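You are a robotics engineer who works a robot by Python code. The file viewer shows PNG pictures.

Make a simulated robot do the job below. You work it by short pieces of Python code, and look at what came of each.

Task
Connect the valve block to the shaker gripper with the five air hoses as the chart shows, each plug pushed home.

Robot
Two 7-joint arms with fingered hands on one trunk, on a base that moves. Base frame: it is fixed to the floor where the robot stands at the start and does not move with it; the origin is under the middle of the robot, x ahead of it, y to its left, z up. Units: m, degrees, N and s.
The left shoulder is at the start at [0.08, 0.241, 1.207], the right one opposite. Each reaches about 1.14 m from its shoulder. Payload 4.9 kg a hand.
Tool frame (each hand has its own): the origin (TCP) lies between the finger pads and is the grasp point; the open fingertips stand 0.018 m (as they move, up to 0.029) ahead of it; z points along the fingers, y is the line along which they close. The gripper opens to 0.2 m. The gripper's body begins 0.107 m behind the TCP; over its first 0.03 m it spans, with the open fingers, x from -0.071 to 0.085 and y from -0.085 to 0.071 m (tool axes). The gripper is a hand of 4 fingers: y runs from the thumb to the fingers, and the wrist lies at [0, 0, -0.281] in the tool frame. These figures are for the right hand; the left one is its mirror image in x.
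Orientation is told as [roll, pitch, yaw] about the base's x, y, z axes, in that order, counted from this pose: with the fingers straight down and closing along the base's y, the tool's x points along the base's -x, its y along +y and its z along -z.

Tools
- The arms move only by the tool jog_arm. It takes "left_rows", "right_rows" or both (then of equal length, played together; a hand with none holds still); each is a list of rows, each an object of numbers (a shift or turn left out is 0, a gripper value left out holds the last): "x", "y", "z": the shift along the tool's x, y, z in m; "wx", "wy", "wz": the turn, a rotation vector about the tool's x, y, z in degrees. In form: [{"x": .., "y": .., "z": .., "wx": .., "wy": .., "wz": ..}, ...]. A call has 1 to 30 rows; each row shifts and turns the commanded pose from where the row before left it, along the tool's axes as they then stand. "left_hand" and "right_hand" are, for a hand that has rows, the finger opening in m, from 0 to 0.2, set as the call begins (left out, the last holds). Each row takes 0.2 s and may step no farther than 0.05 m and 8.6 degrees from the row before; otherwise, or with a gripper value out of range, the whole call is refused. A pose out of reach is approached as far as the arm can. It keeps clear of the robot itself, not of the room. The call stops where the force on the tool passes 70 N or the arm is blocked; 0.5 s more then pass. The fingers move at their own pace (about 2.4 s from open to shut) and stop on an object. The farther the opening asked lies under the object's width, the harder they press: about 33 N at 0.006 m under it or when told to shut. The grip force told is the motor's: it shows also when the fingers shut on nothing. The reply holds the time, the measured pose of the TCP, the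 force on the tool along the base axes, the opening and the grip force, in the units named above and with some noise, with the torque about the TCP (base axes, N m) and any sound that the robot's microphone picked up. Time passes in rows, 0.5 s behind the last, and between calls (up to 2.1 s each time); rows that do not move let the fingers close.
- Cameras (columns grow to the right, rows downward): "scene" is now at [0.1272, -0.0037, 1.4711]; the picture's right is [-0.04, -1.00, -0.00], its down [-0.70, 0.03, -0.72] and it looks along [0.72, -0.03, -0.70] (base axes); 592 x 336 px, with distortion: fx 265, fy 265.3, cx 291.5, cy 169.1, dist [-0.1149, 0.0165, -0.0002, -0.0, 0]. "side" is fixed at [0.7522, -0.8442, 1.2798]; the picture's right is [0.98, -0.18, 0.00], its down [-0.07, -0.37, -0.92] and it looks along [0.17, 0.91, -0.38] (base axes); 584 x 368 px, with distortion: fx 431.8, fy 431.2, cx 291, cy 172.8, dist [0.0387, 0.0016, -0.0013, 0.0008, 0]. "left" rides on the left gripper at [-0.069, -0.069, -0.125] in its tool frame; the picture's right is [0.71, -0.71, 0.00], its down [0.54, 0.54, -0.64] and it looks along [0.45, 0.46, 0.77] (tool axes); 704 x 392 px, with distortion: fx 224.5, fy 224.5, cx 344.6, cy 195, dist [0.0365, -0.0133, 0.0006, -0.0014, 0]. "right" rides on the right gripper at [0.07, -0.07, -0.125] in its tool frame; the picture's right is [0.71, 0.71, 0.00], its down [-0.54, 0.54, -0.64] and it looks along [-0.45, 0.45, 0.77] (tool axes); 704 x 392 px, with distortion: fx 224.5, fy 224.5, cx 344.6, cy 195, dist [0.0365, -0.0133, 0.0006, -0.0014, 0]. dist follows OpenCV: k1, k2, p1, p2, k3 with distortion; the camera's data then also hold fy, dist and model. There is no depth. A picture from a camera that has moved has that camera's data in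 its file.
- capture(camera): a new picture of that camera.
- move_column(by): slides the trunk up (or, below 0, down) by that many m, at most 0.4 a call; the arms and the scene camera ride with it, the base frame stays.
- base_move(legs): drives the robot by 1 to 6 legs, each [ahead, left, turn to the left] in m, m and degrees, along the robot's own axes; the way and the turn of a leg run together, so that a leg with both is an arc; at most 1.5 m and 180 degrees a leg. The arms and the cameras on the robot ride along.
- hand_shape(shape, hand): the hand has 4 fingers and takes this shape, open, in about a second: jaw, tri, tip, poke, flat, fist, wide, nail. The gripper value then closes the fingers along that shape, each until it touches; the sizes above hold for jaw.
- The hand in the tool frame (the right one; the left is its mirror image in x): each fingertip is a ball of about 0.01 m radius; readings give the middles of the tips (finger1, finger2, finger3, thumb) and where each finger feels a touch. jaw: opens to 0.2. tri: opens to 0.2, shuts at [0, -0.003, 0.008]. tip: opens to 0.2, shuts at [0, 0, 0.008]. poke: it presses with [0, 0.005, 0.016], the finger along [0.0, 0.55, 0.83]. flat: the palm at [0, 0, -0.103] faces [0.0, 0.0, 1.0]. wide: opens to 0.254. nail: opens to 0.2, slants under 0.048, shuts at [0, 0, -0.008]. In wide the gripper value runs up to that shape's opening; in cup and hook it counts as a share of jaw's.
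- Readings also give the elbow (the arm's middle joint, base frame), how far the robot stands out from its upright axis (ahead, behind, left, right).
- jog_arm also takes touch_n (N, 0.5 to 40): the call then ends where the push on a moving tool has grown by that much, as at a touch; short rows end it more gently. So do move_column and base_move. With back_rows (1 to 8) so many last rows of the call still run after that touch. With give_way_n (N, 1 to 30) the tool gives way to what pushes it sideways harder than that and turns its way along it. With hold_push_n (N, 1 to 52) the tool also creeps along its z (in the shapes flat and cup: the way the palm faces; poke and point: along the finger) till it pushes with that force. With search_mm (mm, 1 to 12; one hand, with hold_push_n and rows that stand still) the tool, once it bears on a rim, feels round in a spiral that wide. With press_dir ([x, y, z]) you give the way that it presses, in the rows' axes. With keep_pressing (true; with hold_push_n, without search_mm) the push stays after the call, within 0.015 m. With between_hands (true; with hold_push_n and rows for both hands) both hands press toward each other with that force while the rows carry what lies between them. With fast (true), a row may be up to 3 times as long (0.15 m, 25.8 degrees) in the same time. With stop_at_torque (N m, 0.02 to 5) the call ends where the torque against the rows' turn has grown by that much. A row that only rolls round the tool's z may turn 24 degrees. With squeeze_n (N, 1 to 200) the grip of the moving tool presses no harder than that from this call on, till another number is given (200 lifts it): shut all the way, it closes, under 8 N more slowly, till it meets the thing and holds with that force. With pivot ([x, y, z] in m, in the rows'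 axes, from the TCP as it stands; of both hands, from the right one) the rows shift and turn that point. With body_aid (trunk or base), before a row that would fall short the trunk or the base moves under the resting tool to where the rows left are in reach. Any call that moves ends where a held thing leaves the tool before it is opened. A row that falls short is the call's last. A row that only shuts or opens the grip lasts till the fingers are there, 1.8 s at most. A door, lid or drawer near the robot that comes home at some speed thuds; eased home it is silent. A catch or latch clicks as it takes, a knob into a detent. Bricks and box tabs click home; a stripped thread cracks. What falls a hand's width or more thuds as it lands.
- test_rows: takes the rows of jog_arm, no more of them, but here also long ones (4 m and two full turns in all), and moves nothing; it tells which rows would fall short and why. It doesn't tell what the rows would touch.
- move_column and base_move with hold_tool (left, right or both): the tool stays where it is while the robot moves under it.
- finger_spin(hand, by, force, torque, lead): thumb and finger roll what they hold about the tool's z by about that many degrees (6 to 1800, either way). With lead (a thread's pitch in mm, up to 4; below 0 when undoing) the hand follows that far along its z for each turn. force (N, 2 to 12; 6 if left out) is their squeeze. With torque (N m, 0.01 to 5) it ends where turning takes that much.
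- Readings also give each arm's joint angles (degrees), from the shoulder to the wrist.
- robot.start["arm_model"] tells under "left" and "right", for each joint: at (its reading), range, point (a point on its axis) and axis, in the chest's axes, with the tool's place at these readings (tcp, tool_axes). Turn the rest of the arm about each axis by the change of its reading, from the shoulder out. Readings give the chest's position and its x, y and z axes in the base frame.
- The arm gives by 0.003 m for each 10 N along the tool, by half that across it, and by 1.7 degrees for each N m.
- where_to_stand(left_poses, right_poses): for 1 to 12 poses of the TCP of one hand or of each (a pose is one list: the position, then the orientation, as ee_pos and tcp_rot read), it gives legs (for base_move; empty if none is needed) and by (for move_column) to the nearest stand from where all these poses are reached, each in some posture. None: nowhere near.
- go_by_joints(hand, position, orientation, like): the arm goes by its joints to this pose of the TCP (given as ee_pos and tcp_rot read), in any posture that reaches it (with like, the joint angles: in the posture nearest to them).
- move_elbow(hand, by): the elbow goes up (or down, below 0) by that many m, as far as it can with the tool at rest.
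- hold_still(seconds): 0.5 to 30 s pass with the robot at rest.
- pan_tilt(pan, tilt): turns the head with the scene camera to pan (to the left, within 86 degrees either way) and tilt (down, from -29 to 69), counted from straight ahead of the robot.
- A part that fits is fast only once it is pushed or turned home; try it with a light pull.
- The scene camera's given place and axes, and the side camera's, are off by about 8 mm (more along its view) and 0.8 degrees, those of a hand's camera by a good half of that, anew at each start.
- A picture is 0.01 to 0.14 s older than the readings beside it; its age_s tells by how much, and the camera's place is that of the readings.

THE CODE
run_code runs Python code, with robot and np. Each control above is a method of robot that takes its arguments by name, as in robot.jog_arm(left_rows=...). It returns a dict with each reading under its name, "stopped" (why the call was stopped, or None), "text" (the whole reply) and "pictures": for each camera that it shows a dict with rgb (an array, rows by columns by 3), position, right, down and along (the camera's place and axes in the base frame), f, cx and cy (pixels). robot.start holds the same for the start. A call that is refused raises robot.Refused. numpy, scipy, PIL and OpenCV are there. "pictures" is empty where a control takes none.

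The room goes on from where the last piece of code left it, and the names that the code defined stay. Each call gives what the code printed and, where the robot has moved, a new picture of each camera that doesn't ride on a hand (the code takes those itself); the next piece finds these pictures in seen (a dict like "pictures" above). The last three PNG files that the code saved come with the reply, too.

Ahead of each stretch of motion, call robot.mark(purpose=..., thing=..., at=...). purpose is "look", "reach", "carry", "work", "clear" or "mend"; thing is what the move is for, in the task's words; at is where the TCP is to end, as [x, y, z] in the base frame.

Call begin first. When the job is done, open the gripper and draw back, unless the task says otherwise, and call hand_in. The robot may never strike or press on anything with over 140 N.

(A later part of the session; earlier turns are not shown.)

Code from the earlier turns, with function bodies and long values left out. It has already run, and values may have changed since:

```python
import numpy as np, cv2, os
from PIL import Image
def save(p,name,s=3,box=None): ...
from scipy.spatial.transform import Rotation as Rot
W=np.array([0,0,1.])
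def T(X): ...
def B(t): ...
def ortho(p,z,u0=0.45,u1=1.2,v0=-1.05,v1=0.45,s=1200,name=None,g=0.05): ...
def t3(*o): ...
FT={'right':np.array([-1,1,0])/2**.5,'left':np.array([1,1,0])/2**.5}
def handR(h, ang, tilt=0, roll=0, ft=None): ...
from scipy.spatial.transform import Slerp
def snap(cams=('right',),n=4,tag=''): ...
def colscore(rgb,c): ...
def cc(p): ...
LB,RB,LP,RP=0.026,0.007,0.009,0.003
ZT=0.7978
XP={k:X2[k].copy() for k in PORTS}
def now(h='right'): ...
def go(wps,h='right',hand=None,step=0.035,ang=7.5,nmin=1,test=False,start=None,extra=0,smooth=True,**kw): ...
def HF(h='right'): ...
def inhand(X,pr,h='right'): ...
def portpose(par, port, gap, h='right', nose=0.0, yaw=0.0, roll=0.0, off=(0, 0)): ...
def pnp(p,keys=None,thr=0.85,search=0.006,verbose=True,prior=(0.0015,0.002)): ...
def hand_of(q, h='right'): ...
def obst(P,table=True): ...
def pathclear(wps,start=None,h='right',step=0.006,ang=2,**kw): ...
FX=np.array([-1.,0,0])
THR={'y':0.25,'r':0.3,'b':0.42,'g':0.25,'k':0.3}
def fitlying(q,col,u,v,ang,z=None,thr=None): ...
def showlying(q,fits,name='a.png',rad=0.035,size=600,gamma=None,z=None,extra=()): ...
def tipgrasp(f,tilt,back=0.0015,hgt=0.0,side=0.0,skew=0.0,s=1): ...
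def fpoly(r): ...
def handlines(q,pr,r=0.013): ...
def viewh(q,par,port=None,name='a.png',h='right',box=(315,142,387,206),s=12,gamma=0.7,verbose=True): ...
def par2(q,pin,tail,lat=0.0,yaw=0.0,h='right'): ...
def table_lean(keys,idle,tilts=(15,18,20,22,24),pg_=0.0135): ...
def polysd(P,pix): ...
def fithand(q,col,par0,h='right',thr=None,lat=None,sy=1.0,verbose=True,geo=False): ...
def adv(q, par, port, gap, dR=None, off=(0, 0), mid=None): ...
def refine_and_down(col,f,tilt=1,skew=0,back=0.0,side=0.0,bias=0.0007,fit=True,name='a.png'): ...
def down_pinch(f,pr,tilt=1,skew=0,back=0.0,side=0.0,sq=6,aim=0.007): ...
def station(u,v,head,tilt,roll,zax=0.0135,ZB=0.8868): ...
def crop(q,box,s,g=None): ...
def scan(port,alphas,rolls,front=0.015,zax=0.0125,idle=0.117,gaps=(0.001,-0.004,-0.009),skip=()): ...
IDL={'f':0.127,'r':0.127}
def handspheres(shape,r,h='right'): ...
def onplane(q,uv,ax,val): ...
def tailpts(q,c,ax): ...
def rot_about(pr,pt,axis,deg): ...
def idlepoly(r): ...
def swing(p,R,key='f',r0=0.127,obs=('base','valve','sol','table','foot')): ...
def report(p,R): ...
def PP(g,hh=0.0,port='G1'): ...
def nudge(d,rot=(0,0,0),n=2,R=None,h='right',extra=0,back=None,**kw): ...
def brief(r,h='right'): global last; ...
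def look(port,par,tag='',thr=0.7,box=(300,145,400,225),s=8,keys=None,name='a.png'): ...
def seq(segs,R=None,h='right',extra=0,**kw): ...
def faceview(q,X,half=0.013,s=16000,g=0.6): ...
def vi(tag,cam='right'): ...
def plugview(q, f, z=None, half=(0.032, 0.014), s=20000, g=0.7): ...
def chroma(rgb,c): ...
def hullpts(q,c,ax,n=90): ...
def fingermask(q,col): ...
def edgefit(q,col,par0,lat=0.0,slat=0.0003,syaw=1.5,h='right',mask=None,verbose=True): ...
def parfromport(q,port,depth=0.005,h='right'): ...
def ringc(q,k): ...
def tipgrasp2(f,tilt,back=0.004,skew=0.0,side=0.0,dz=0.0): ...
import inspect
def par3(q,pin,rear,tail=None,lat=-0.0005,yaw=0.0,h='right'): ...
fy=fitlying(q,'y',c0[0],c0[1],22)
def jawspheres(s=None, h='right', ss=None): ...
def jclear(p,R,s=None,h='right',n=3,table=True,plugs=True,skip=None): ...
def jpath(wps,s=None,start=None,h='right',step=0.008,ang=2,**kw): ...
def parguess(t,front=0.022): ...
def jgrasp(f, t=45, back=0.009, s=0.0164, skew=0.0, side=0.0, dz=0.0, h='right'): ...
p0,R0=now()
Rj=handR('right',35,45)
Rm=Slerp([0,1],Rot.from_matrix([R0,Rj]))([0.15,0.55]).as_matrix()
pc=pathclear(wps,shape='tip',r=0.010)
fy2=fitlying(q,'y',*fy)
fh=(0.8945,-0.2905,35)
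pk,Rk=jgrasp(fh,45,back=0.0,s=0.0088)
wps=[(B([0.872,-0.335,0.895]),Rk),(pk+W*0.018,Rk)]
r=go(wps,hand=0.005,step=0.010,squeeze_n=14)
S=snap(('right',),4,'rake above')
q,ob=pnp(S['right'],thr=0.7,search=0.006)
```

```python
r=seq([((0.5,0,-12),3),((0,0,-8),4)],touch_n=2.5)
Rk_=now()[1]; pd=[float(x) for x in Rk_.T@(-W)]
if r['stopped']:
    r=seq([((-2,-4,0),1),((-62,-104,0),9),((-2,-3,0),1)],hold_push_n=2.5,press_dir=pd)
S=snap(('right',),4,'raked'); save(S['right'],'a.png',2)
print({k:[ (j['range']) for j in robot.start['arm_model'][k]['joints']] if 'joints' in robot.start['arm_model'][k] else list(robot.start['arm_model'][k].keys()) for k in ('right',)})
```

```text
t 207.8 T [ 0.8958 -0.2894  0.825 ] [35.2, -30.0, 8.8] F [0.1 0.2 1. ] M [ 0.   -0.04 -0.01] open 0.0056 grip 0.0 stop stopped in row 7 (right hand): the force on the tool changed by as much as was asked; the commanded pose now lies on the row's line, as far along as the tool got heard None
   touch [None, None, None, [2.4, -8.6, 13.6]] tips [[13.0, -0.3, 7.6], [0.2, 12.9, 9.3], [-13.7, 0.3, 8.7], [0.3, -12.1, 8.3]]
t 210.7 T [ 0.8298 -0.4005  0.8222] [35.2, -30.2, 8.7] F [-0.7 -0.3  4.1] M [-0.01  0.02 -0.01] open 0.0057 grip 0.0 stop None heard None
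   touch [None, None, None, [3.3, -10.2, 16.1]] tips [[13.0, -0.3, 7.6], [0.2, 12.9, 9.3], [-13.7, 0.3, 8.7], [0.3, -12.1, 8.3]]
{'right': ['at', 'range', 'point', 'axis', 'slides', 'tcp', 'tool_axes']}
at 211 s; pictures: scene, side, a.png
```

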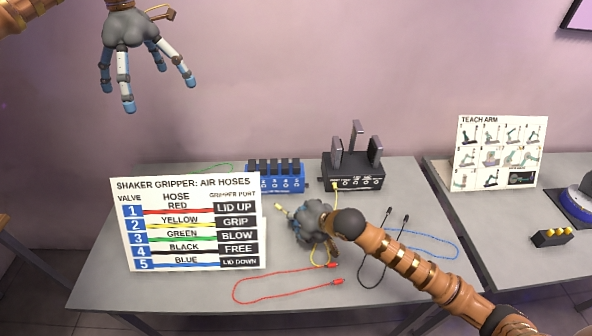

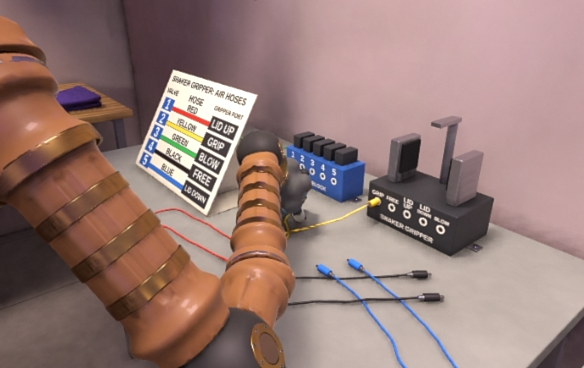

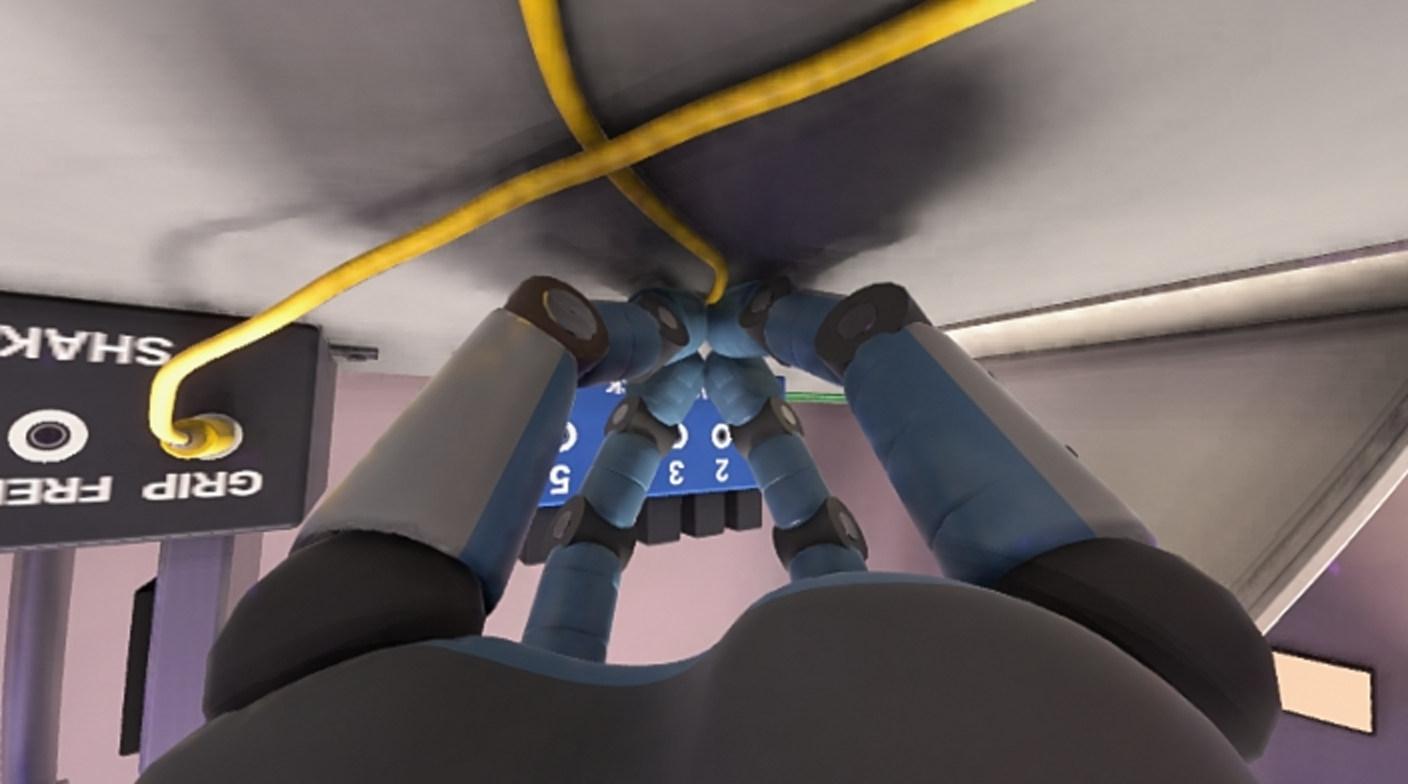

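```python
S=snap(('scene','side'),6,'after rake'); qs=cc(S['scene'])
ortho(qs,ZT+0.005,0.53,1.0,-0.9,-0.15,1800,'a.png')
AM=robot.start['arm_model']
for h in ('right','left'):
    print(h,{k:np.round(np.array(v),3).tolist() for k,v in AM[h].items()})
print([k for k in last.keys()])
print({k:last[k] for k in last if k.startswith(('chest','trunk','robot','head','stands'))})
print(last['text'])
```

```text
Traceback (most recent call last):
  File "code131", line 6, in <module>
    print(h,{k:np.round(np.array(v),3).tolist() for k,v in AM[h].items()})
               ~~~~~~~~^^^^^^^^^^^^^^^
numpy._core._exceptions._UFuncOutputCastingError: Cannot cast ufunc 'multiply' output from dtype('float64') to dtype('bool') with casting rule 'same_kind'
at 211 s; pictures: a.png
```

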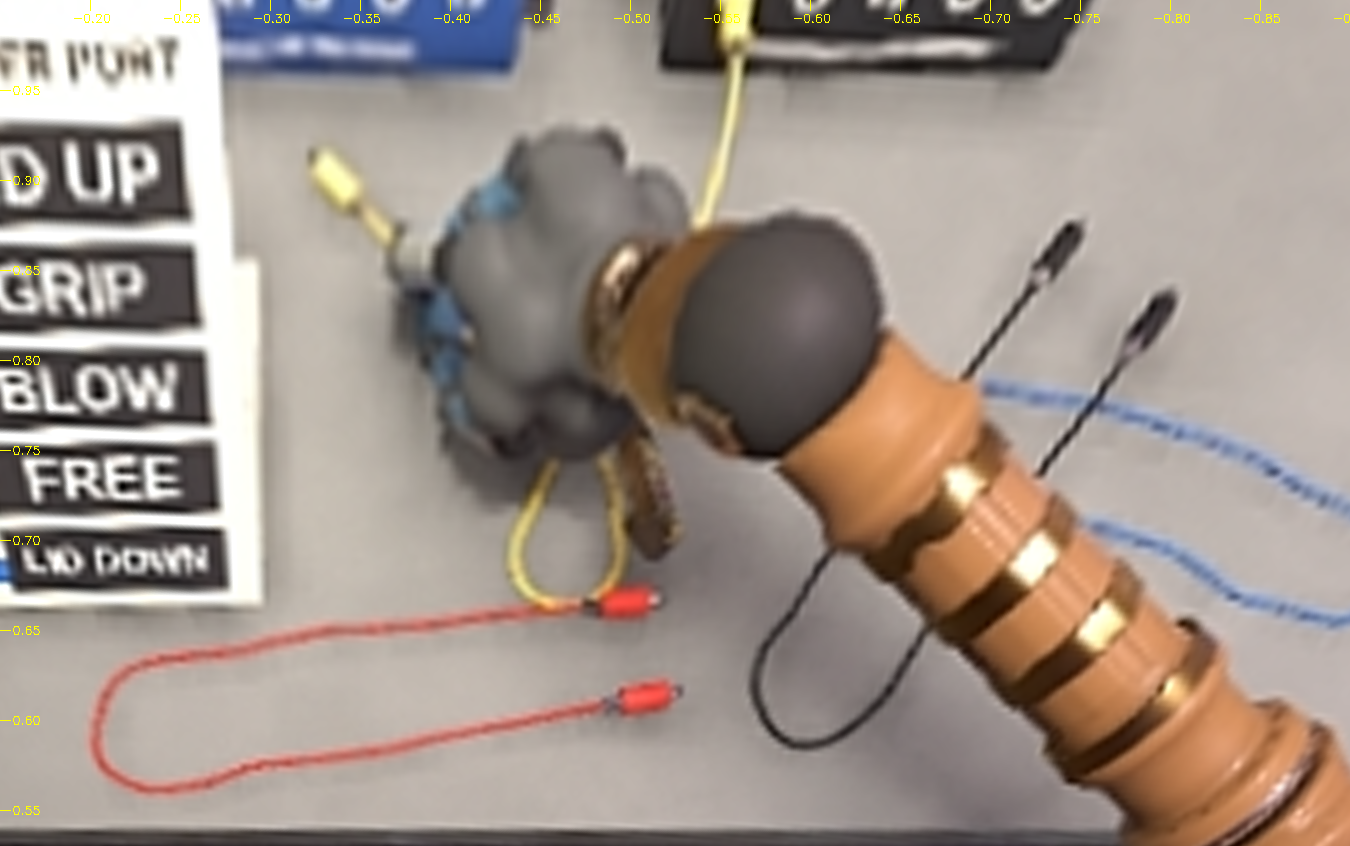

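```python
for h in ('right','left'):
    print(h,AM[h])
print(last['text'])
print([k for k in last.keys()])
```

```text
right {'at': [56.72, 93.72, -63.93, 96.11, 96.86, -115.26, -48.23], 'range': [[-107.0, 107.0], [-66.0, 124.0], [-147.0, 147.0], [2.0, 147.0], [-164.0, 164.0], [-115.0, 115.0], [-172.0, 172.0]], 'point': [[0.0733, -0.2405, 0.1109], [0.0739, -0.2406, 0.0006], [0.1473, -0.3525, 0.0097], [0.349, -0.5922, 0.0492], [0.4633, -0.5447, 0.1111], [0.6515, -0.3755, 0.2325], [0.6522, -0.3756, 0.1625]], 'axis': [[0.0051, -0.0003, -1.0], [-0.836, -0.5487, -0.0041], [0.5472, -0.8342, 0.0678], [-0.4039, -0.1922, 0.8944], [0.6706, 0.6027, 0.4324], [0.666, -0.746, 0.0069], [0.0093, -0.001, -1.0]], 'slides': [False, False, False, False, False, False, False], 'tcp': [0.6542, -0.3758, -0.0482], 'tool_axes': [[-1.0, 0.0002, -0.0093], [0.0002, 1.0, -0.001], [0.0093, -0.001, -1.0]]}
left {'at': [45.82, 106.64, -77.89, 75.44, -76.54, 105.29, -56.75], 'range': [[-107.0, 107.0], [-66.0, 124.0], [-147.0, 147.0], [2.0, 147.0], [-164.0, 164.0], [-115.0, 115.0], [-172.0, 172.0]], 'point': [[0.0733, 0.2413, 0.1108], [0.0739, 0.2413, 0.0005], [0.1633, 0.3335, 0.0393], [0.3991, 0.5186, 0.1384], [0.5253, 0.4839, 0.1837], [0.7511, 0.3355, 0.2597], [0.7517, 0.3355, 0.1897]], 'axis': [[-0.0051, 0.0003, 1.0], [0.7171, -0.697, 0.0038], [-0.6663, -0.6872, -0.2896], [0.3503, 0.0543, -0.935], [-0.8046, 0.5285, -0.2707], [0.5479, 0.8366, 0.0049], [-0.0089, -0.0001, 1.0]], 'slides': [False, False, False, False, False, False, False], 'tcp': [0.7536, 0.3355, -0.021], 'tool_axes': [[-1.0, -0.0005, -0.0089], [-0.0005, 1.0, 0.0001], [0.0089, 0.0001, -1.0]]}
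time_s: 210.7
left_ee_pos: [0.8254, 0.426, 1.2777]
left_tcp_rot: [0.1, 0.1, 28.6]
left_force: [-0.8, -0.2, -0.5]
left_moment: [-0.02, -0.02, 0.01]
left_opening: 0.1999
left_gripper_force: 0.1
left_shape: jaw
left_fingertips: [[-0.1101, 0.0001, 0.0074], [-0.0005, 0.1102, 0.0073], [0.1102, -0.0002, 0.0078], [0.0007, -0.1093, 0.0078]]
left_joint angles: [45.9, 106.3, -78.1, 75.7, -76.7, 105.1, -56.7]
left_elbow: [0.4226, 0.418, 1.4441]
right_ee_pos: [0.9204, 0.0424, 0.8222]
right_tcp_rot: [35.2, -30.2, 8.7]
right_force: [-0.5, -0.6, 4.1]
right_moment: [-0.02, 0.01, -0.01]
right_opening: 0.0057
right_gripper_force: 0.0
right_shape: jaw
right_fingertips: [[0.013, -0.0003, 0.0076], [0.0002, 0.0129, 0.0093], [-0.0137, 0.0003, 0.0087], [0.0003, -0.0121, 0.0083]]
right_touch: [-, -, -, [0.0033, -0.0102, 0.0161]]
right_joint angles: [64.9, 39.6, -104.1, 118.3, 23.9, -60.5, -23.7]
right_elbow: [0.7447, -0.54, 0.9614]
right joints allow a turn about the tool's z of: [230.0, -250.0]
trunk travel left (down, up): [-0.329, 0.511]
robot x, y, heading: [0.314, -0.2328, 28.6]
stands out: [0.886, 0.3, 0.599, 0.564]
chest position: [0.3189, -0.2322, 1.3118]
chest axes: [[0.878, 0.4786, -0.0043], [-0.4786, 0.878, -0.0006], [0.0034, 0.0026, 1.0]]
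head pan, tilt: [-2.1, 43.8]
['stopped', 'text', 'time_s', 'left_ee_pos', 'left_tcp_rot', 'left_force', 'left_moment', 'left_opening', 'left_gripper_force', 'left_shape', 'left_fingertips', 'left_joint angles', 'left_elbow', 'right_ee_pos', 'right_tcp_rot', 'right_force', 'right_moment', 'right_opening', 'right_gripper_force', 'right_shape', 'right_fingertips', 'right_touch', 'right_joint angles', 'right_elbow', "right joints allow a turn about the tool's z of", 'trunk travel left (down, up)', 'robot x, y, heading', 'stands out', 'chest position', 'chest axes', 'head pan, tilt', 'pictures']
at 211 s; pictures: none, as the robot has not moved
```

```python
def chest(r=None):
    r=last if r is None else r
    return np.array(r['chest position']),np.array(r['chest axes']).T
def fk(h,qd,ch):
    m=AM[h]; P=np.array(m['point']); A=np.array(m['axis']); A=A/np.linalg.norm(A,axis=1)[:,None]
    R=np.eye(3); t=np.zeros(3); pts=[]; axs=[]
    for i in range(7):
        p=R@P[i]+t; a=R@A[i]; pts.append(p); axs.append(a)
        Ri=Rot.from_rotvec(a*np.radians(qd[i]-m['at'][i])).as_matrix(); R=Ri@R; t=Ri@(t-p)+p
    tp=R@np.array(m['tcp'])+t; Rt=R@np.array(m['tool_axes']).T
    c,Rc=ch
    return Rc@tp+c,Rc@Rt,np.array(pts)@Rc.T+c,np.array(axs)@Rc.T
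ch=chest(); p_,R_,pts,_=fk('right',last['right_joint angles'],ch); print(p_-last['right_ee_pos'],pts[3]-last['right_elbow'],np.degrees(Rot.from_matrix(R_.T@now()[1]).magnitude()))
def ik(h,p,R,q0,ch,it=60,bias=None):
    qd=np.array(q0,float); lim=np.array(AM[h]['range'])
    for k in range(it):
        p1,R1,pts,axs=fk(h,qd,ch)
        e=np.r_[p-p1,0.3*Rot.from_matrix(R@R1.T).as_rotvec()]
        if np.linalg.norm(e)<2e-4: break
        J=np.vstack([np.cross(axs,p1-pts).T,0.3*axs.T])
        m=np.minimum(qd-lim[:,0],lim[:,1]-qd); w=np.clip(m/15,0.05,1)
        Jw=J*w; d=w*(Jw.T@np.linalg.solve(Jw@Jw.T+1e-4*np.eye(6),e*min(1,0.08/np.linalg.norm(e))))
        qd=np.clip(qd+np.degrees(d),lim[:,0]+1,lim[:,1]-1)
    return qd,np.linalg.norm(e)
def armclear(h,qd,ch):
    _,_,pts,_=fk(h,qd,ch); S=[];N=[]
    for nm,a,b,r0,r1 in (('upper',pts[1],pts[3],0.07,0.07),('fore',pts[3],pts[5],0.06,0.048)):
        for t in np.linspace(0,1,12): S.append(list(a+t*(b-a))+[r0+t*(r1-r0)]); N.append(nm)
    S=np.array(S); o=obst(T(S[:,:3])); out=[]
    for k,d in o.items():
        d=d-S[:,3]; i=d.argmin(); out.append((round(float(d[i])*1000),k,N[i]))
    return sorted(out)[:2],np.round(T(pts[3]),2)
def postures(h,p,R,ch,n=25,seed=0):
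    rg=np.random.default_rng(seed); lim=np.array(AM[h]['range']); out=[]
    for i in range(n):
        q0=np.array(last[h+'_joint angles'])+rg.normal(0,40,7)*(i>0); q0=np.clip(q0,lim[:,0]+5,lim[:,1]-5)
        qd,e=ik(h,p,R,q0,ch)
        if e<1e-3:
            m=np.minimum(qd-lim[:,0],lim[:,1]-qd).min(); out.append((round(m),np.round(qd).astype(int).tolist())+armclear(h,qd,ch))
    return out
frB=fitlying(qs,'r',0.612,-0.508,-80); frA=fitlying(qs,'r',0.665,-0.498,-85); print(frA,frB)
for h in ('right','left'):
    pg,Rg=jgrasp(frB,45,h=h); print(h,'rB',jclear(pg,Rg,0.02,h=h))
    for o in postures(h,pg,Rg,ch,12)[:7]: print('  ',o)
    pv,Rv=portpose(parguess(45),XP['V1'],0.0,h=h,roll=45); print(h,'V1',jclear(pv,Rv,h=h))
    for o in postures(h,pv,Rv,ch,12)[:7]: print('  ',o)
```

```text
[-0.0037 -0.0023  0.0051] [0.0018 0.     0.0001] 0.2943552234905471
(np.float64(0.6647332192670181), np.float64(-0.4967655210660075), np.float64(-82.82526437160006)) (np.float64(0.6117468355547764), np.float64(-0.5077387200348564), np.float64(-79.36963209690639))
right rB [(-1.7, 'table', 'LL2'), (86.7, 'chart', 'cam'), (88.6, 'foot', 'cam')]
   (1, [61, -18, -89, 117, -70, -114, 33], [(140, 'chart', 'fore'), (144, 'gusset-0.2', 'fore')], array([ 0.21, -0.46,  0.89]))
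   (1, [61, -18, -89, 117, -70, -114, 33], [(140, 'chart', 'fore'), (144, 'gusset-0.2', 'fore')], array([ 0.21, -0.46,  0.89]))
   (1, [61, -18, -89, 117, -70, -114, 33], [(140, 'chart', 'fore'), (144, 'gusset-0.2', 'fore')], array([ 0.21, -0.46,  0.89]))
   (1, [60, -18, -89, 117, -70, -114, 33], [(140, 'chart', 'fore'), (144, 'gusset-0.2', 'fore')], array([ 0.21, -0.46,  0.89]))
   (1, [61, -18, -89, 117, -70, -114, 33], [(140, 'chart', 'fore'), (144, 'gusset-0.2', 'fore')], array([ 0.21, -0.46,  0.89]))
   (1, [16, 77, -121, 117, 70, -114, 144], [(140, 'chart', 'fore'), (142, 'gusset-0.2', 'fore')], array([ 0.67, -0.68,  1.19]))
   (1, [61, -18, -89, 117, 110, 114, -147], [(140, 'chart', 'fore'), (144, 'gusset-0.2', 'fore')], array([ 0.21, -0.46,  0.89]))
right V1 [(11.3, 'valve', 'UL1'), (16.2, 'table', 'LR0'), (17.4, 'foot', 'LR0')]
   (47, [30, 22, -67, 100, 14, -49, 19], [(56, 'chart', 'fore'), (78, 'table', 'fore')], array([ 0.42, -0.66,  0.91]))
   (2, [105, -23, -113, 100, 12, -58, -28], [(56, 'chart', 'fore'), (96, 'table', 'fore')], array([ 0.33, -0.43,  0.91]))
   (47, [33, 25, -72, 100, 13, -48, 23], [(56, 'chart', 'fore'), (80, 'table', 'fore')], array([ 0.44, -0.67,  0.91]))
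   (7, [100, -32, -98, 100, 10, -60, -40], [(56, 'chart', 'fore'), (114, 'table', 'fore')], array([ 0.32, -0.36,  0.94]))
   (47, [34, 27, -75, 100, 13, -47, 25], [(56, 'chart', 'fore'), (82, 'table', 'upper')], array([ 0.44, -0.68,  0.92]))
   (47, [26, 19, -59, 100, 14, -50, 13], [(56, 'chart', 'fore'), (75, 'table', 'fore')], array([ 0.41, -0.64,  0.9 ]))
   (47, [33, 26, -73, 100, 13, -48, 24], [(56, 'chart', 'fore'), (81, 'table', 'fore')], array([ 0.44, -0.68,  0.92]))
left rB [(-1.7, 'table', 'LL2'), (86.7, 'chart', 'cam'), (88.6, 'foot', 'cam')]
   (23, [42, 56, -115, 124, -141, 47, 148], [(140, 'chart', 'fore'), (144, 'gusset-0.2', 'fore')], array([0.54, 0.1 , 1.05]))
   (13, [38, 64, -119, 124, -144, 41, 159], [(140, 'chart', 'fore'), (144, 'gusset-0.2', 'fore')], array([0.58, 0.1 , 1.1 ]))
   (1, [6, 101, -146, 124, -21, -31, 73], [(140, 'chart', 'fore'), (144, 'gusset-0.2', 'fore')], array([ 0.69, -0.09,  1.36]))
   (23, [53, 37, -110, 124, -138, 61, 127], [(113, 'table', 'upper'), (140, 'chart', 'fore')], array([0.43, 0.07, 0.95]))
   (17, [40, 61, -117, 124, -142, 43, 155], [(140, 'chart', 'fore'), (144, 'gusset-0.2', 'fore')], array([0.56, 0.1 , 1.08]))
   (12, [17, 91, -135, 124, 0, -28, 41], [(140, 'chart', 'fore'), (144, 'gusset-0.2', 'fore')], array([ 0.68, -0.01,  1.29]))
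   (1, [6, 101, -146, 124, -21, -31, 73], [(140, 'chart', 'fore'), (144, 'gusset-0.2', 'fore')], array([ 0.69, -0.09,  1.36]))
left V1 [(11.3, 'valve', 'UL1'), (16.2, 'table', 'LR0'), (17.4, 'foot', 'LR0')]
   (12, [4, 91, -135, 94, -137, 90, -135], [(30, 'chart', 'fore'), (86, 'gusset-0.2', 'fore')], array([ 0.69, -0.11,  1.29]))
   (17, [8, 88, -130, 94, 38, -93, 41], [(26, 'chart', 'fore'), (75, 'gusset-0.2', 'fore')], array([ 0.69, -0.08,  1.27]))
   (1, [18, 71, -113, 94, -163, 103, -158], [(17, 'chart', 'fore'), (38, 'gusset-0.2', 'fore')], array([ 0.65, -0.02,  1.15]))
   (14, [6, 90, -133, 94, -140, 91, -137], [(28, 'chart', 'fore'), (81, 'gusset-0.2', 'fore')], array([ 0.69, -0.1 ,  1.28]))
   (6, [1, 95, -141, 94, -133, 86, -131], [(35, 'chart', 'fore'), (96, 'gusset-0.2', 'fore')], array([ 0.69, -0.13,  1.32]))
   (10, [21, 64, -106, 94, 9, -105, 15], [(16, 'chart', 'fore'), (37, 'gusset-0.2', 'fore')], array([ 0.63, -0.01,  1.11]))
   (13, [6, 90, -134, 94, -139, 91, -136], [(29, 'chart', 'fore'), (83, 'gusset-0.2', 'fore')], array([ 0.69, -0.1 ,  1.28]))
at 211 s; pictures: none, as the robot has not moved
```

```python
def shifted(du=0,dv=0,dz=0,ch=None):
    c,Rc=chest() if ch is None else ch
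    return c+B([du,dv,dz]),Rc
def follow(h,poses,ch,q0=None,start=None,n=12):
    qd=np.array(last[h+'_joint angles'],float) if q0 is None else q0
    p0,R0=(now(h) if start is None else start); lim=np.array(AM[h]['range']); out=[]
    qd,e=ik(h,p0,R0,qd,ch)
    for p,R in poses:
        sl=Slerp([0,1],Rot.from_matrix([R0,R])); mm=99
        for s in np.linspace(0,1,n+1)[1:]:
            qd,e=ik(h,p0+s*(p-p0),sl(s).as_matrix(),qd,ch,it=15); mm=min(mm,np.minimum(qd-lim[:,0],lim[:,1]-qd).min())
        out.append((round(e*1000,1),round(mm),np.round(qd).astype(int).tolist(),)+armclear(h,qd,ch)); p0,R0=p,R
    return out
pj=parguess(45)
tasks=[('rB',jgrasp(frB)),('V1',portpose(pj,XP['V1'],0,roll=45)),('y',jgrasp((0.90,-0.335,45))),('V2',portpose(pj,XP['V2'],0,roll=35)),('kB',jgrasp((0.821,-0.79,-38))),('G2',portpose(pj,XP['G2'],0)),('bB',jgrasp((0.79,-0.645,90))),('G4',portpose(pj,XP['G4'],0)),('V5',portpose(pj,XP['V5'],0))]
st=now()
for du,dv,dz in ((0,0.15,0.05),(0,0.25,0.05),(-0.08,0.25,0.05),(0,0.33,0.08)):
    print(du,dv,dz)
    for (nm,_),o in zip(tasks,follow('right',[t[1] for t in tasks],shifted(du,dv,dz),start=st)): print('  ',nm,o)
```

```text
0 0.15 0.05
   rB (np.float64(62.8), 1, [106, 16, -139, 122, -38, -114, 48], [(143, 'chart', 'fore'), (147, 'gusset-0.2', 'fore')], array([ 0.25, -0.54,  0.92]))
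   V1 (np.float64(4.8), 1, [106, -27, -90, 101, 24, -67, -53], [(53, 'chart', 'fore'), (101, 'gusset-0.2', 'fore')], array([ 0.34, -0.26,  0.96]))
   y (np.float64(176.3), 1, [106, -12, -97, 104, 28, -88, -98], [(104, 'chart', 'fore'), (110, 'table', 'fore')], array([ 0.31, -0.37,  0.93]))
   V2 (np.float64(19.8), 1, [106, -32, -86, 104, 15, -71, -61], [(62, 'chart', 'fore'), (98, 'gusset-0.2', 'fore')], array([ 0.35, -0.23,  0.98]))
   kB (np.float64(0.0), 1, [98, 16, -82, 107, -4, -68, -17], [(140, 'table', 'fore'), (284, 'base', 'fore')], array([ 0.27, -0.58,  0.93]))
   G2 (np.float64(0.0), 9, [78, 30, -83, 104, 21, -62, -30], [(161, 'table', 'fore'), (227, 'jawL', 'fore')], array([ 0.33, -0.66,  0.98]))
   bB (np.float64(0.0), 20, [74, 57, -89, 69, 104, -84, -144], [(181, 'table', 'fore'), (201, 'base', 'fore')], array([ 0.39, -0.8 ,  1.12]))
   G4 (np.float64(0.0), 19, [82, 41, -88, 100, 31, -55, -30], [(189, 'table', 'fore'), (227, 'jawR', 'fore')], array([ 0.33, -0.73,  1.03]))
   V5 (np.float64(0.0), 25, [61, 30, -87, 107, 5, -69, -9], [(78, 'chart', 'fore'), (150, 'table', 'fore')], array([ 0.39, -0.62,  0.97]))
0 0.25 0.05
   rB (np.float64(27.2), 1, [106, 26, -131, 125, -27, -114, 49], [(140, 'chart', 'fore'), (144, 'gusset-0.2', 'fore')], array([ 0.23, -0.52,  0.95]))
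   V1 (np.float64(67.9), 1, [106, -44, -63, 102, 22, -90, -75], [(19, 'chart', 'fore'), (50, 'gusset-0.2', 'fore')], array([ 0.36, -0.07,  1.03]))
   y (np.float64(298.2), 1, [106, -30, -70, 106, 18, -108, -118], [(86, 'chart', 'fore'), (107, 'gusset-0.2', 'fore')], array([ 0.34, -0.15,  0.97]))
   V2 (np.float64(111.3), 1, [106, -9, -91, 105, 32, -72, -47], [(73, 'chart', 'fore'), (108, 'table', 'fore')], array([ 0.31, -0.29,  0.92]))
   kB (np.float64(0.0), 1, [97, 31, -83, 99, 8, -62, -11], [(162, 'table', 'fore'), (284, 'base', 'fore')], array([ 0.26, -0.59,  0.98]))
   G2 (np.float64(0.0), 10, [83, 43, -88, 98, 33, -54, -31], [(194, 'table', 'fore'), (227, 'jawL', 'fore')], array([ 0.32, -0.64,  1.03]))
   bB (np.float64(0.0), 15, [70, 63, -90, 51, 111, -89, -157], [(181, 'table', 'fore'), (201, 'base', 'fore')], array([ 0.42, -0.7 ,  1.16]))
   G4 (np.float64(0.1), 20, [84, 57, -97, 91, 45, -41, -28], [(213, 'table', 'fore'), (227, 'jawR', 'fore')], array([ 0.33, -0.71,  1.12]))
   V5 (np.float64(0.0), 23, [72, 42, -96, 107, 16, -62, -6], [(78, 'chart', 'fore'), (160, 'gusset-0.2', 'fore')], array([ 0.38, -0.62,  1.03]))
-0.08 0.25 0.05
   rB (np.float64(0.0), 4, [103, 10, -115, 115, -38, -108, 34], [(140, 'chart', 'fore'), (144, 'gusset-0.2', 'fore')], array([ 0.19, -0.41,  0.92]))
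   V1 (np.float64(203.1), 1, [106, 5, -118, 96, 50, -56, -28], [(58, 'chart', 'fore'), (58, 'table', 'fore')], array([ 0.19, -0.38,  0.92]))
   y (np.float64(403.3), 1, [106, -26, -82, 100, 24, -110, -106], [(67, 'chart', 'fore'), (90, 'gusset-0.2', 'fore')], array([ 0.26, -0.17,  0.96]))
   V2 (np.float64(318.5), 1, [106, -35, -77, 100, 18, -88, -65], [(59, 'chart', 'fore'), (65, 'gusset-0.2', 'fore')], array([ 0.27, -0.12,  0.99]))
   kB (np.float64(0.0), 1, [80, 35, -73, 87, 8, -60, -7], [(170, 'table', 'fore'), (284, 'base', 'fore')], array([ 0.25, -0.6 ,  1.  ]))
   G2 (np.float64(0.0), 28, [69, 46, -79, 85, 35, -50, -31], [(206, 'table', 'fore'), (227, 'jawL', 'fore')], array([ 0.32, -0.63,  1.06]))
   bB (np.float64(3.3), 1, [46, 65, -70, 14, 102, -96, -171], [(183, 'table', 'fore'), (203, 'base', 'fore')], array([ 0.48, -0.61,  1.18]))
   G4 (np.float64(152.2), 1, [30, 69, -61, 3, 106, -49, -109], [(100, 'jawR', 'fore'), (111, 'padR', 'fore')], array([ 0.55, -0.53,  1.22]))
   V5 (np.float64(252.0), 1, [4, 71, -69, 3, 95, -46, -77], [(48, 'chart', 'fore'), (117, 'sol4', 'fore')], array([ 0.59, -0.34,  1.23]))
0 0.33 0.08
   rB (np.float64(0.0), 1, [106, 36, -128, 121, -16, -109, 55], [(140, 'chart', 'fore'), (144, 'gusset-0.2', 'fore')], array([ 0.21, -0.51,  1.02]))
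   V1 (np.float64(115.7), 1, [105, -8, -81, 97, 45, -73, -51], [(66, 'chart', 'fore'), (101, 'table', 'fore')], array([ 0.3 , -0.23,  0.95]))
   y (np.float64(0.0), 4, [77, 36, -84, 91, 65, -59, -89], [(133, 'chart', 'fore'), (177, 'table', 'fore')], array([ 0.34, -0.51,  1.03]))
   V2 (np.float64(0.0), 29, [76, 19, -74, 97, 47, -54, -35], [(71, 'chart', 'fore'), (144, 'table', 'fore')], array([ 0.32, -0.41,  0.97]))
   kB (np.float64(0.0), 16, [89, 28, -65, 86, 12, -55, -26], [(169, 'table', 'fore'), (284, 'base', 'fore')], array([ 0.29, -0.49,  1.01]))
   G2 (np.float64(0.0), 18, [82, 36, -75, 89, 39, -53, -51], [(196, 'table', 'fore'), (227, 'jawL', 'fore')], array([ 0.32, -0.53,  1.04]))
   bB (np.float64(18.1), 1, [58, 60, -64, 23, 90, -99, -171], [(190, 'table', 'fore'), (208, 'base', 'fore')], array([ 0.49, -0.58,  1.19]))
   G4 (np.float64(151.2), 1, [41, 66, -48, 3, 100, -54, -123], [(121, 'jawR', 'fore'), (134, 'padR', 'fore')], array([ 0.58, -0.52,  1.24]))
   V5 (np.float64(287.8), 1, [19, 67, -47, 3, 98, -53, -111], [(48, 'jawL', 'fore'), (63, 'padL', 'fore')], array([ 0.66, -0.37,  1.25]))
at 211 s; pictures: none, as the robot has not moved
```

```python
def rpy(R):
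    R0_=np.diag([-1.,1,-1]); return Rot.from_matrix(R@R0_.T).as_euler('xyz',degrees=True)
print(rpy(now()[1]),last['right_tcp_rot'])
def pose(pr): return [float(x) for x in np.r_[pr[0],rpy(pr[1])]]
w=robot.where_to_stand(right_poses=[pose(t[1]) for t in tasks[:4]]); print(w['text'] if isinstance(w,dict) and 'text' in w else w)
p0,R0=now()
def longrows(wps,start):
    p,R=start; rows=[]
    for p1,R1 in wps:
        d=R.T@(p1-p); wv=np.degrees(Rot.from_matrix(R.T@R1).as_rotvec())
        rows.append(dict(x=float(d[0]),y=float(d[1]),z=float(d[2]),wx=float(wv[0]),wy=float(wv[1]),wz=float(wv[2]))); p,R=p1,R1
    return rows
for nm,f in (('rB',frB),('rA',frA)):
  for t,sk in ((45,0),(40,0),(45,10),(40,10)):
    pg,Rg=jgrasp(f,t,skew=sk)
    wps=[(B([0.78,-0.48,0.88]),handR('right',0,t)),(B([0.70,-0.51,0.885]),handR('right',-40,t)),(pg+W*0.05,Rg),(pg,Rg)]
    print(nm,t,sk,robot.test_rows(right_rows=longrows(wps,(p0,R0)))['text'].split('right fingertips')[0])
```

```text
[ 35.1875 -30.1125   8.7948] [35.2, -30.2, 8.7]
legs: []
by: 0.0
rB 45 0 every row is in reach

rB 40 0 every row is in reach

rB 45 10 every row is in reach

rB 40 10 every row is in reach

rA 45 0 every row is in reach

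rA 40 0 every row is in reach

rA 45 10 every row is in reach

rA 40 10 every row is in reach
at 211 s; pictures: scene, side
```

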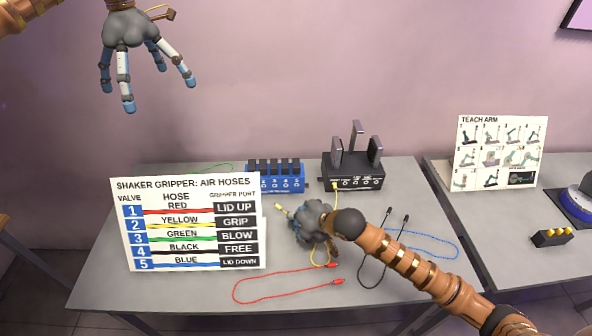

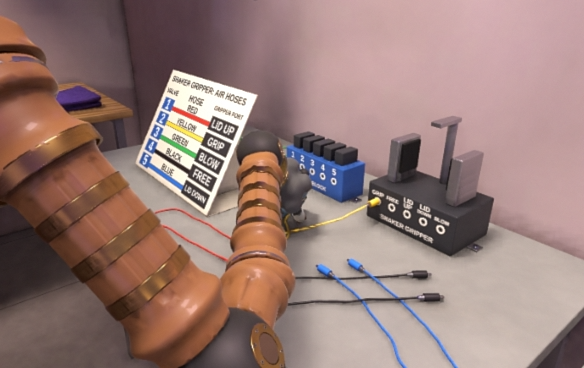

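```python
pg,Rg=jgrasp(frA,45)
wps=[(p0+B([-0.005,-0.005,0.03]),handR('right',30,45)),(B([0.75,-0.47,0.885]),handR('right',-20,45)),(pg+W*0.055+B([-0.005,0,0]),Rg)]
print(jpath(wps,s=0.02))
robot.mark(purpose='reach',thing='red hose plug',at=[float(x) for x in pg])
r=go(wps,hand=0.036,step=0.03,ang=7.5)
S=snap(('right','scene'),4,'above rA'); q=cc(S['right'])
save(q,'a.png',2)
ortho(q,ZT+0.004,0.56,0.76,-0.60,-0.40,3500,'b.png',g=0.02)
ortho(cc(S['scene']),ZT+0.005,0.53,1.0,-0.9,-0.15,1500,'c.png')
```

```text
[(2.4, 'table', 'LL2', 0.02), (59.5, 'chart', 'cam', 1.0), (74.7, 'foot', 'UL2', 0.02), (94.6, 'valve', 'UR1', 0.02), (101.5, 'gusset-0.2', 'wrist', 1.0)]
t 217.0 stop None | T [ 0.6606 -0.492   0.8848] rpy [35.1, -30.2, -109.3] F [0.2 0.4 0.2] M [0.03 0.03 0.02] open 0.0366 grip 0.1 q [79.7, -45.1, -89.7, 113.8, -90.8, -92.1, 23.7] elb [ 0.23 -0.28  0.99] {"right joints allow a turn about the tool's z of": [140.0, -200.0]}
 settled [ 0.6601 -0.4932  0.8841] err [0.7 0.6 0.4] [-0.07  0.31 -0.28]
at 217 s; pictures: scene, side, a.png, b.png, c.png
```

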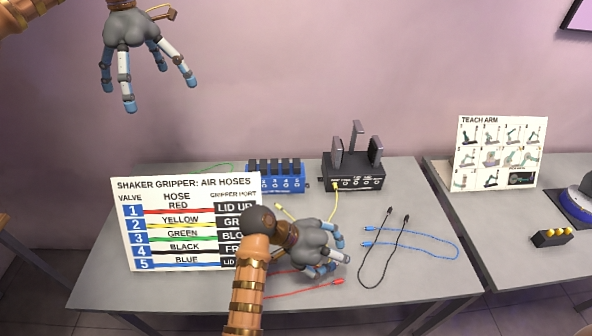

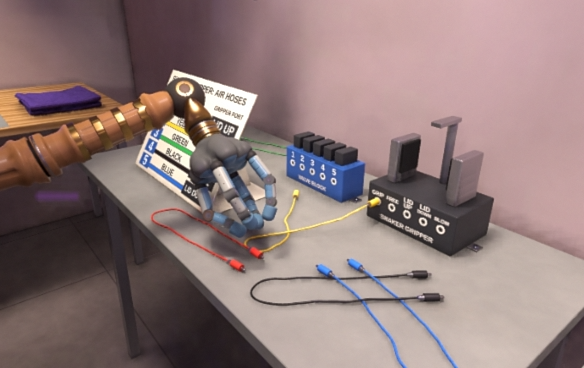

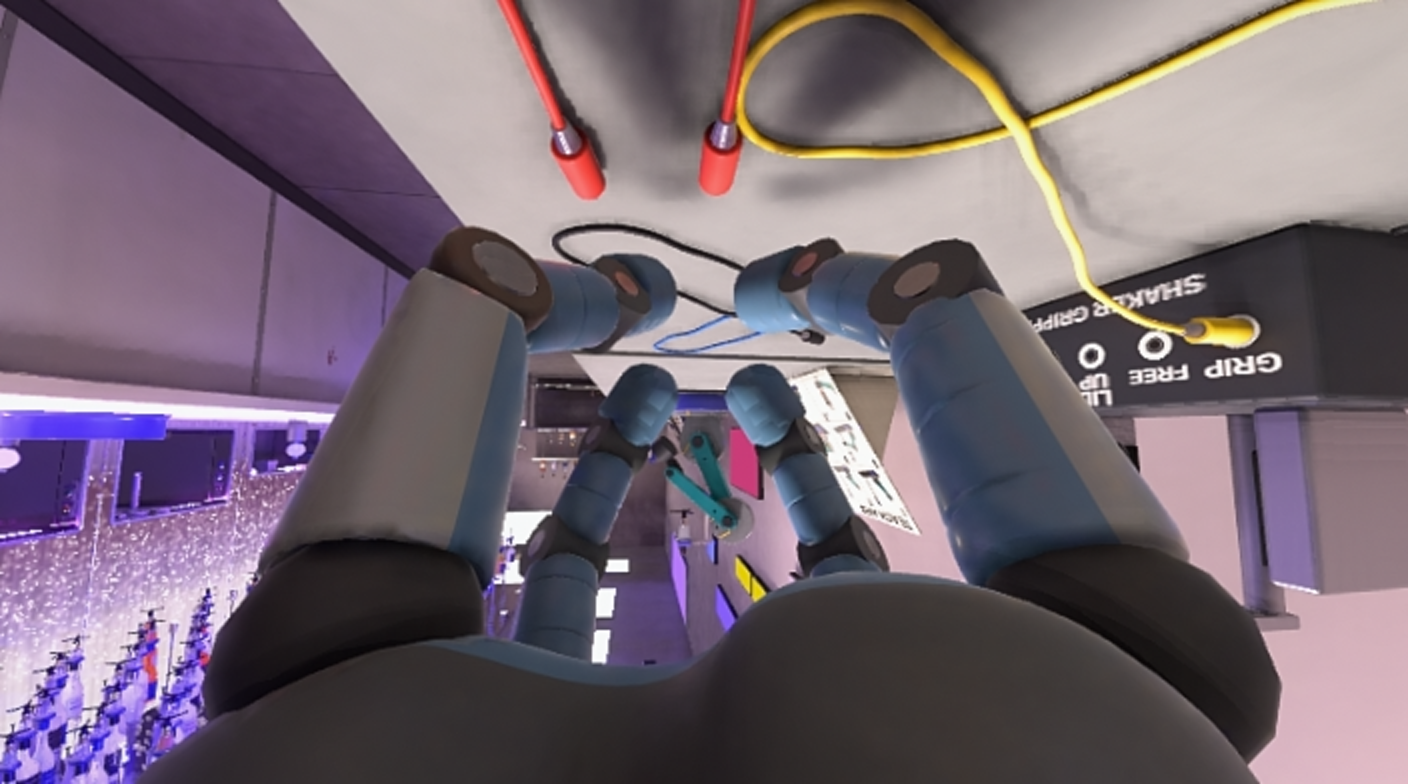

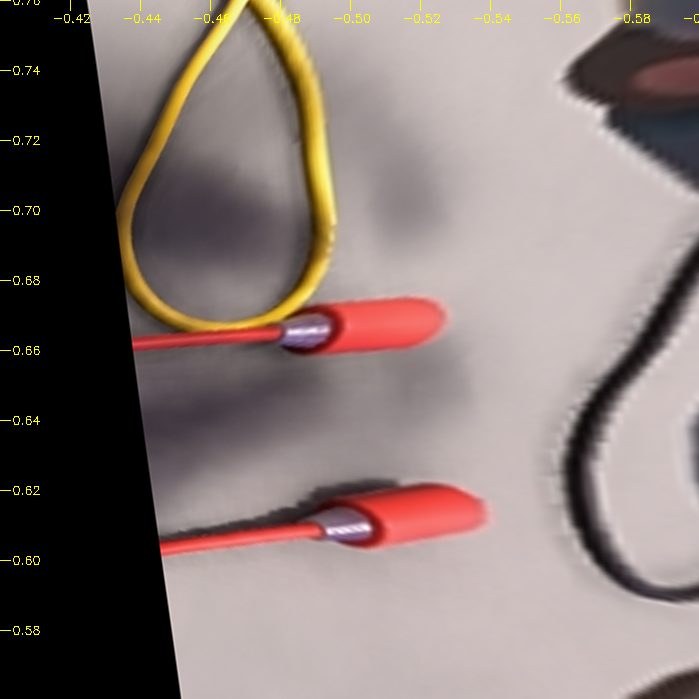

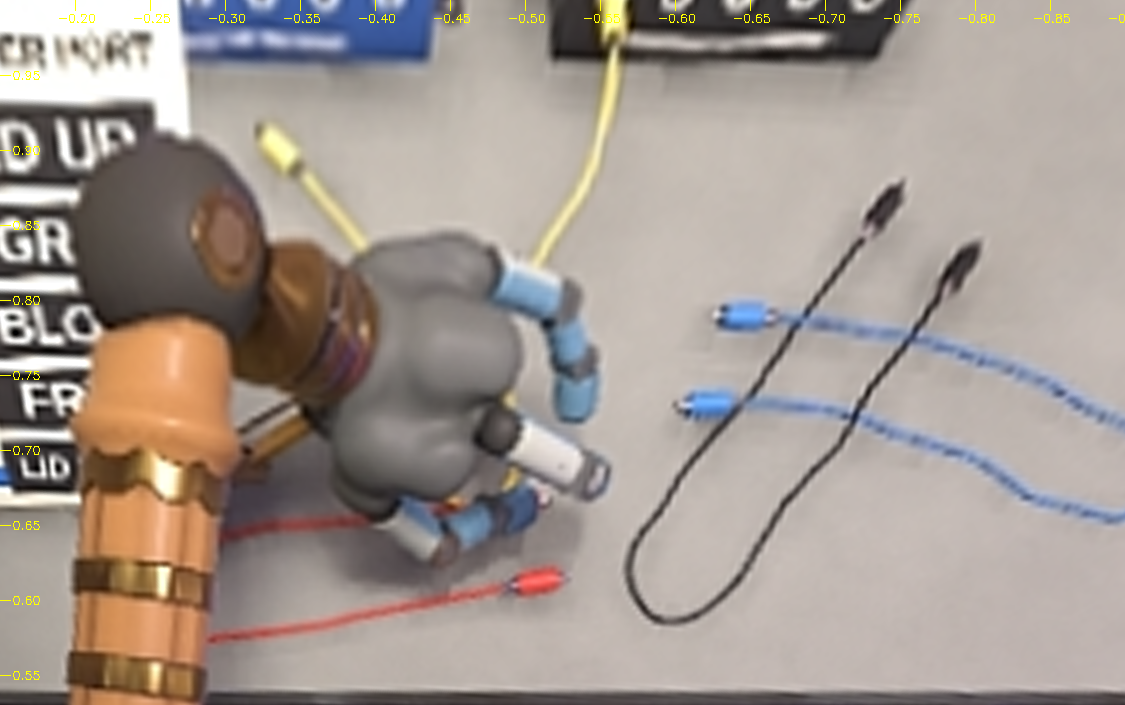

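```python
q2,ob=pnp(S['right'],thr=0.6,search=0.005,keys=['G2','G3'])
f1=fitlying(q,'r',*frB); f2=fitlying(q2,'r',*frB); print(frB,f1,f2,sep='\n')
showlying(q,[f1],rad=0.04,size=600,name='a.png')
Sd=snap(('side',),6)['side']; qd_=cc(Sd); print(fitlying(qd_,'r',*frB), fitlying(qd_,'y',0.90,-0.335,45))
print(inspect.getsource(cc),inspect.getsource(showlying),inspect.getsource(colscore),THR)
```

```text
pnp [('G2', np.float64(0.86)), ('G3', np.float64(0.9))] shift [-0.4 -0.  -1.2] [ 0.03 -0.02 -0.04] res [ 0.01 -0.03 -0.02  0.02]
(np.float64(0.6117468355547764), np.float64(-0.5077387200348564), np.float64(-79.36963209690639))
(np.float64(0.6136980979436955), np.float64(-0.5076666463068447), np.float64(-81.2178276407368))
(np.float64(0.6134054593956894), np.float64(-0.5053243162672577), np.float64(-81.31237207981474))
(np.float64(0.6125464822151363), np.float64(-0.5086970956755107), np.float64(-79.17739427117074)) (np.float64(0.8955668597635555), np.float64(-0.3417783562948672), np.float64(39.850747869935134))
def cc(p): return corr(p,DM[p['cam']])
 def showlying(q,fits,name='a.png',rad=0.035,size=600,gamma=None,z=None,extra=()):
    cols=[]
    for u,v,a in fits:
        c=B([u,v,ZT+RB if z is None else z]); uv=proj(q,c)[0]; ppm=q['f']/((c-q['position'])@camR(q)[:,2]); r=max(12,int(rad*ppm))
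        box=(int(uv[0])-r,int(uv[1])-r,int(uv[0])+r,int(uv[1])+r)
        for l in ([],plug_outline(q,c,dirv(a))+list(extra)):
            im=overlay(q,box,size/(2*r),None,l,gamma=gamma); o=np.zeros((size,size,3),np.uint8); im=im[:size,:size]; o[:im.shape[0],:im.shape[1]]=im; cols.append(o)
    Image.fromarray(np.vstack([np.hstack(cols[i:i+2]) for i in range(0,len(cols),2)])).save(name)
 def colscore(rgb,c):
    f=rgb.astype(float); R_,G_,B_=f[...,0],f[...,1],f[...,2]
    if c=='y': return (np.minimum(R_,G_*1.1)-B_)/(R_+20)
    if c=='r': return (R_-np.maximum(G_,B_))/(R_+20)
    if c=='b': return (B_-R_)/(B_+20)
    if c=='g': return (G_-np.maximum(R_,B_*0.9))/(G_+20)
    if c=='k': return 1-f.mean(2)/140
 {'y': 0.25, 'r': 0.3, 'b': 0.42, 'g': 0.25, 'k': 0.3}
at 217 s; pictures: a.png
```

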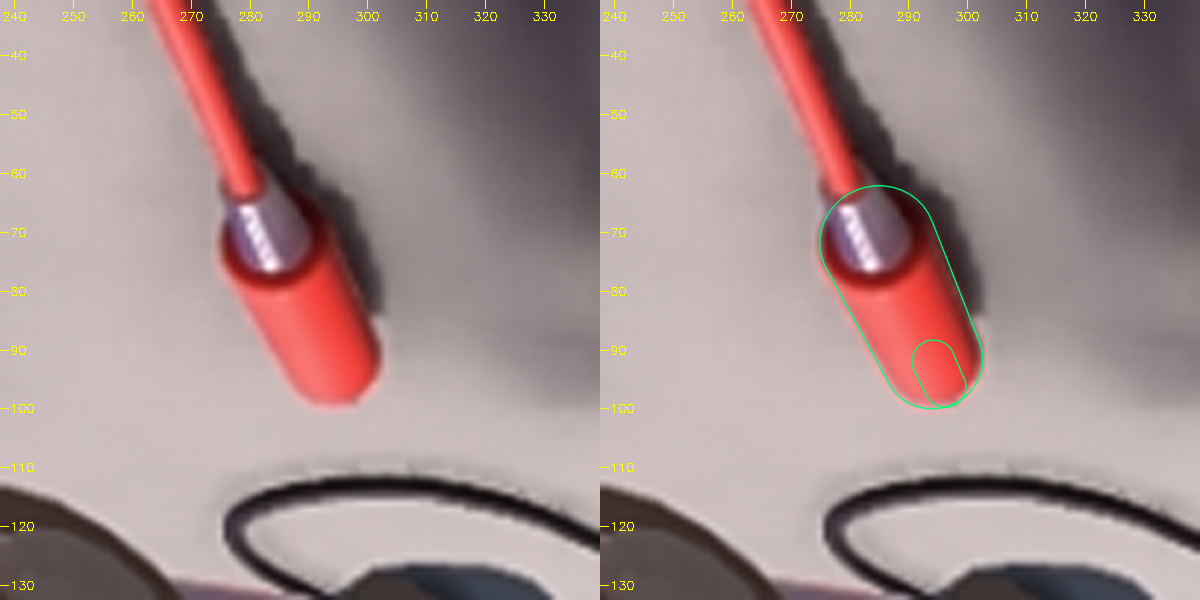

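```python
fr=(0.6130,-0.5078,-80.3)
pg,Rg=jgrasp(fr,45,back=0.0085)
robot.mark(purpose='reach',thing='red hose plug',at=[float(x) for x in pg])
p0,R0=now()
r=go([(0.35*p0+0.65*pg+W*0.012,Rg),(pg+W*0.014,Rg)],step=0.02)
S=snap(('right','side'),4,'rB near'); q=cc(S['right'])
def tipsH(r=None,h='right'):
    r=last if r is None else r
    return np.round(np.array(r[h+'_fingertips'])@HF(h)*1000,1)
print(tipsH())
f1=fitlying(q,'r',*fr); print(f1)
pr=hand_of(q); c=B([f1[0],f1[1],ZT+RB]); print('lateral of plug in hand mm',np.round(inhand(c,pr)*1000,1))
showlying(q,[f1],rad=0.04,size=700,name='a.png')
Image.fromarray(crop(S['side'],(180,215,290,290),9)).save('b.png')
```

```text
t 219.2 stop None | T [ 0.6132 -0.5055  0.8396] rpy [35.5, -30.0, -106.6] F [-0.2 -0.9  0.5] M [ 0.    0.02 -0.02] open 0.0366 grip 0.0 q [63.6, -30.9, -83.7, 118.2, -79.3, -101.7, 27.7] elb [ 0.18 -0.38  0.93] {"right joints allow a turn about the tool's z of": [10.0, -200.0]}
 settled [ 0.6129 -0.5051  0.8411] err [ 0.3  0.3 -1.6] [-0.2  -0.11  0.19]
[[-18.9  18.6  -7.8]
 [ 19.3  19.4  -7.7]
 [ 19.7 -19.7  -8.1]
 [-20.4 -19.6  -8.3]]
(np.float64(0.614174895564373), np.float64(-0.5091589600811175), np.float64(-80.62717725026658))
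lateral of plug in hand mm [-22.8   0.5 -28.5]
at 219 s; pictures: scene, side, a.png, b.png
```

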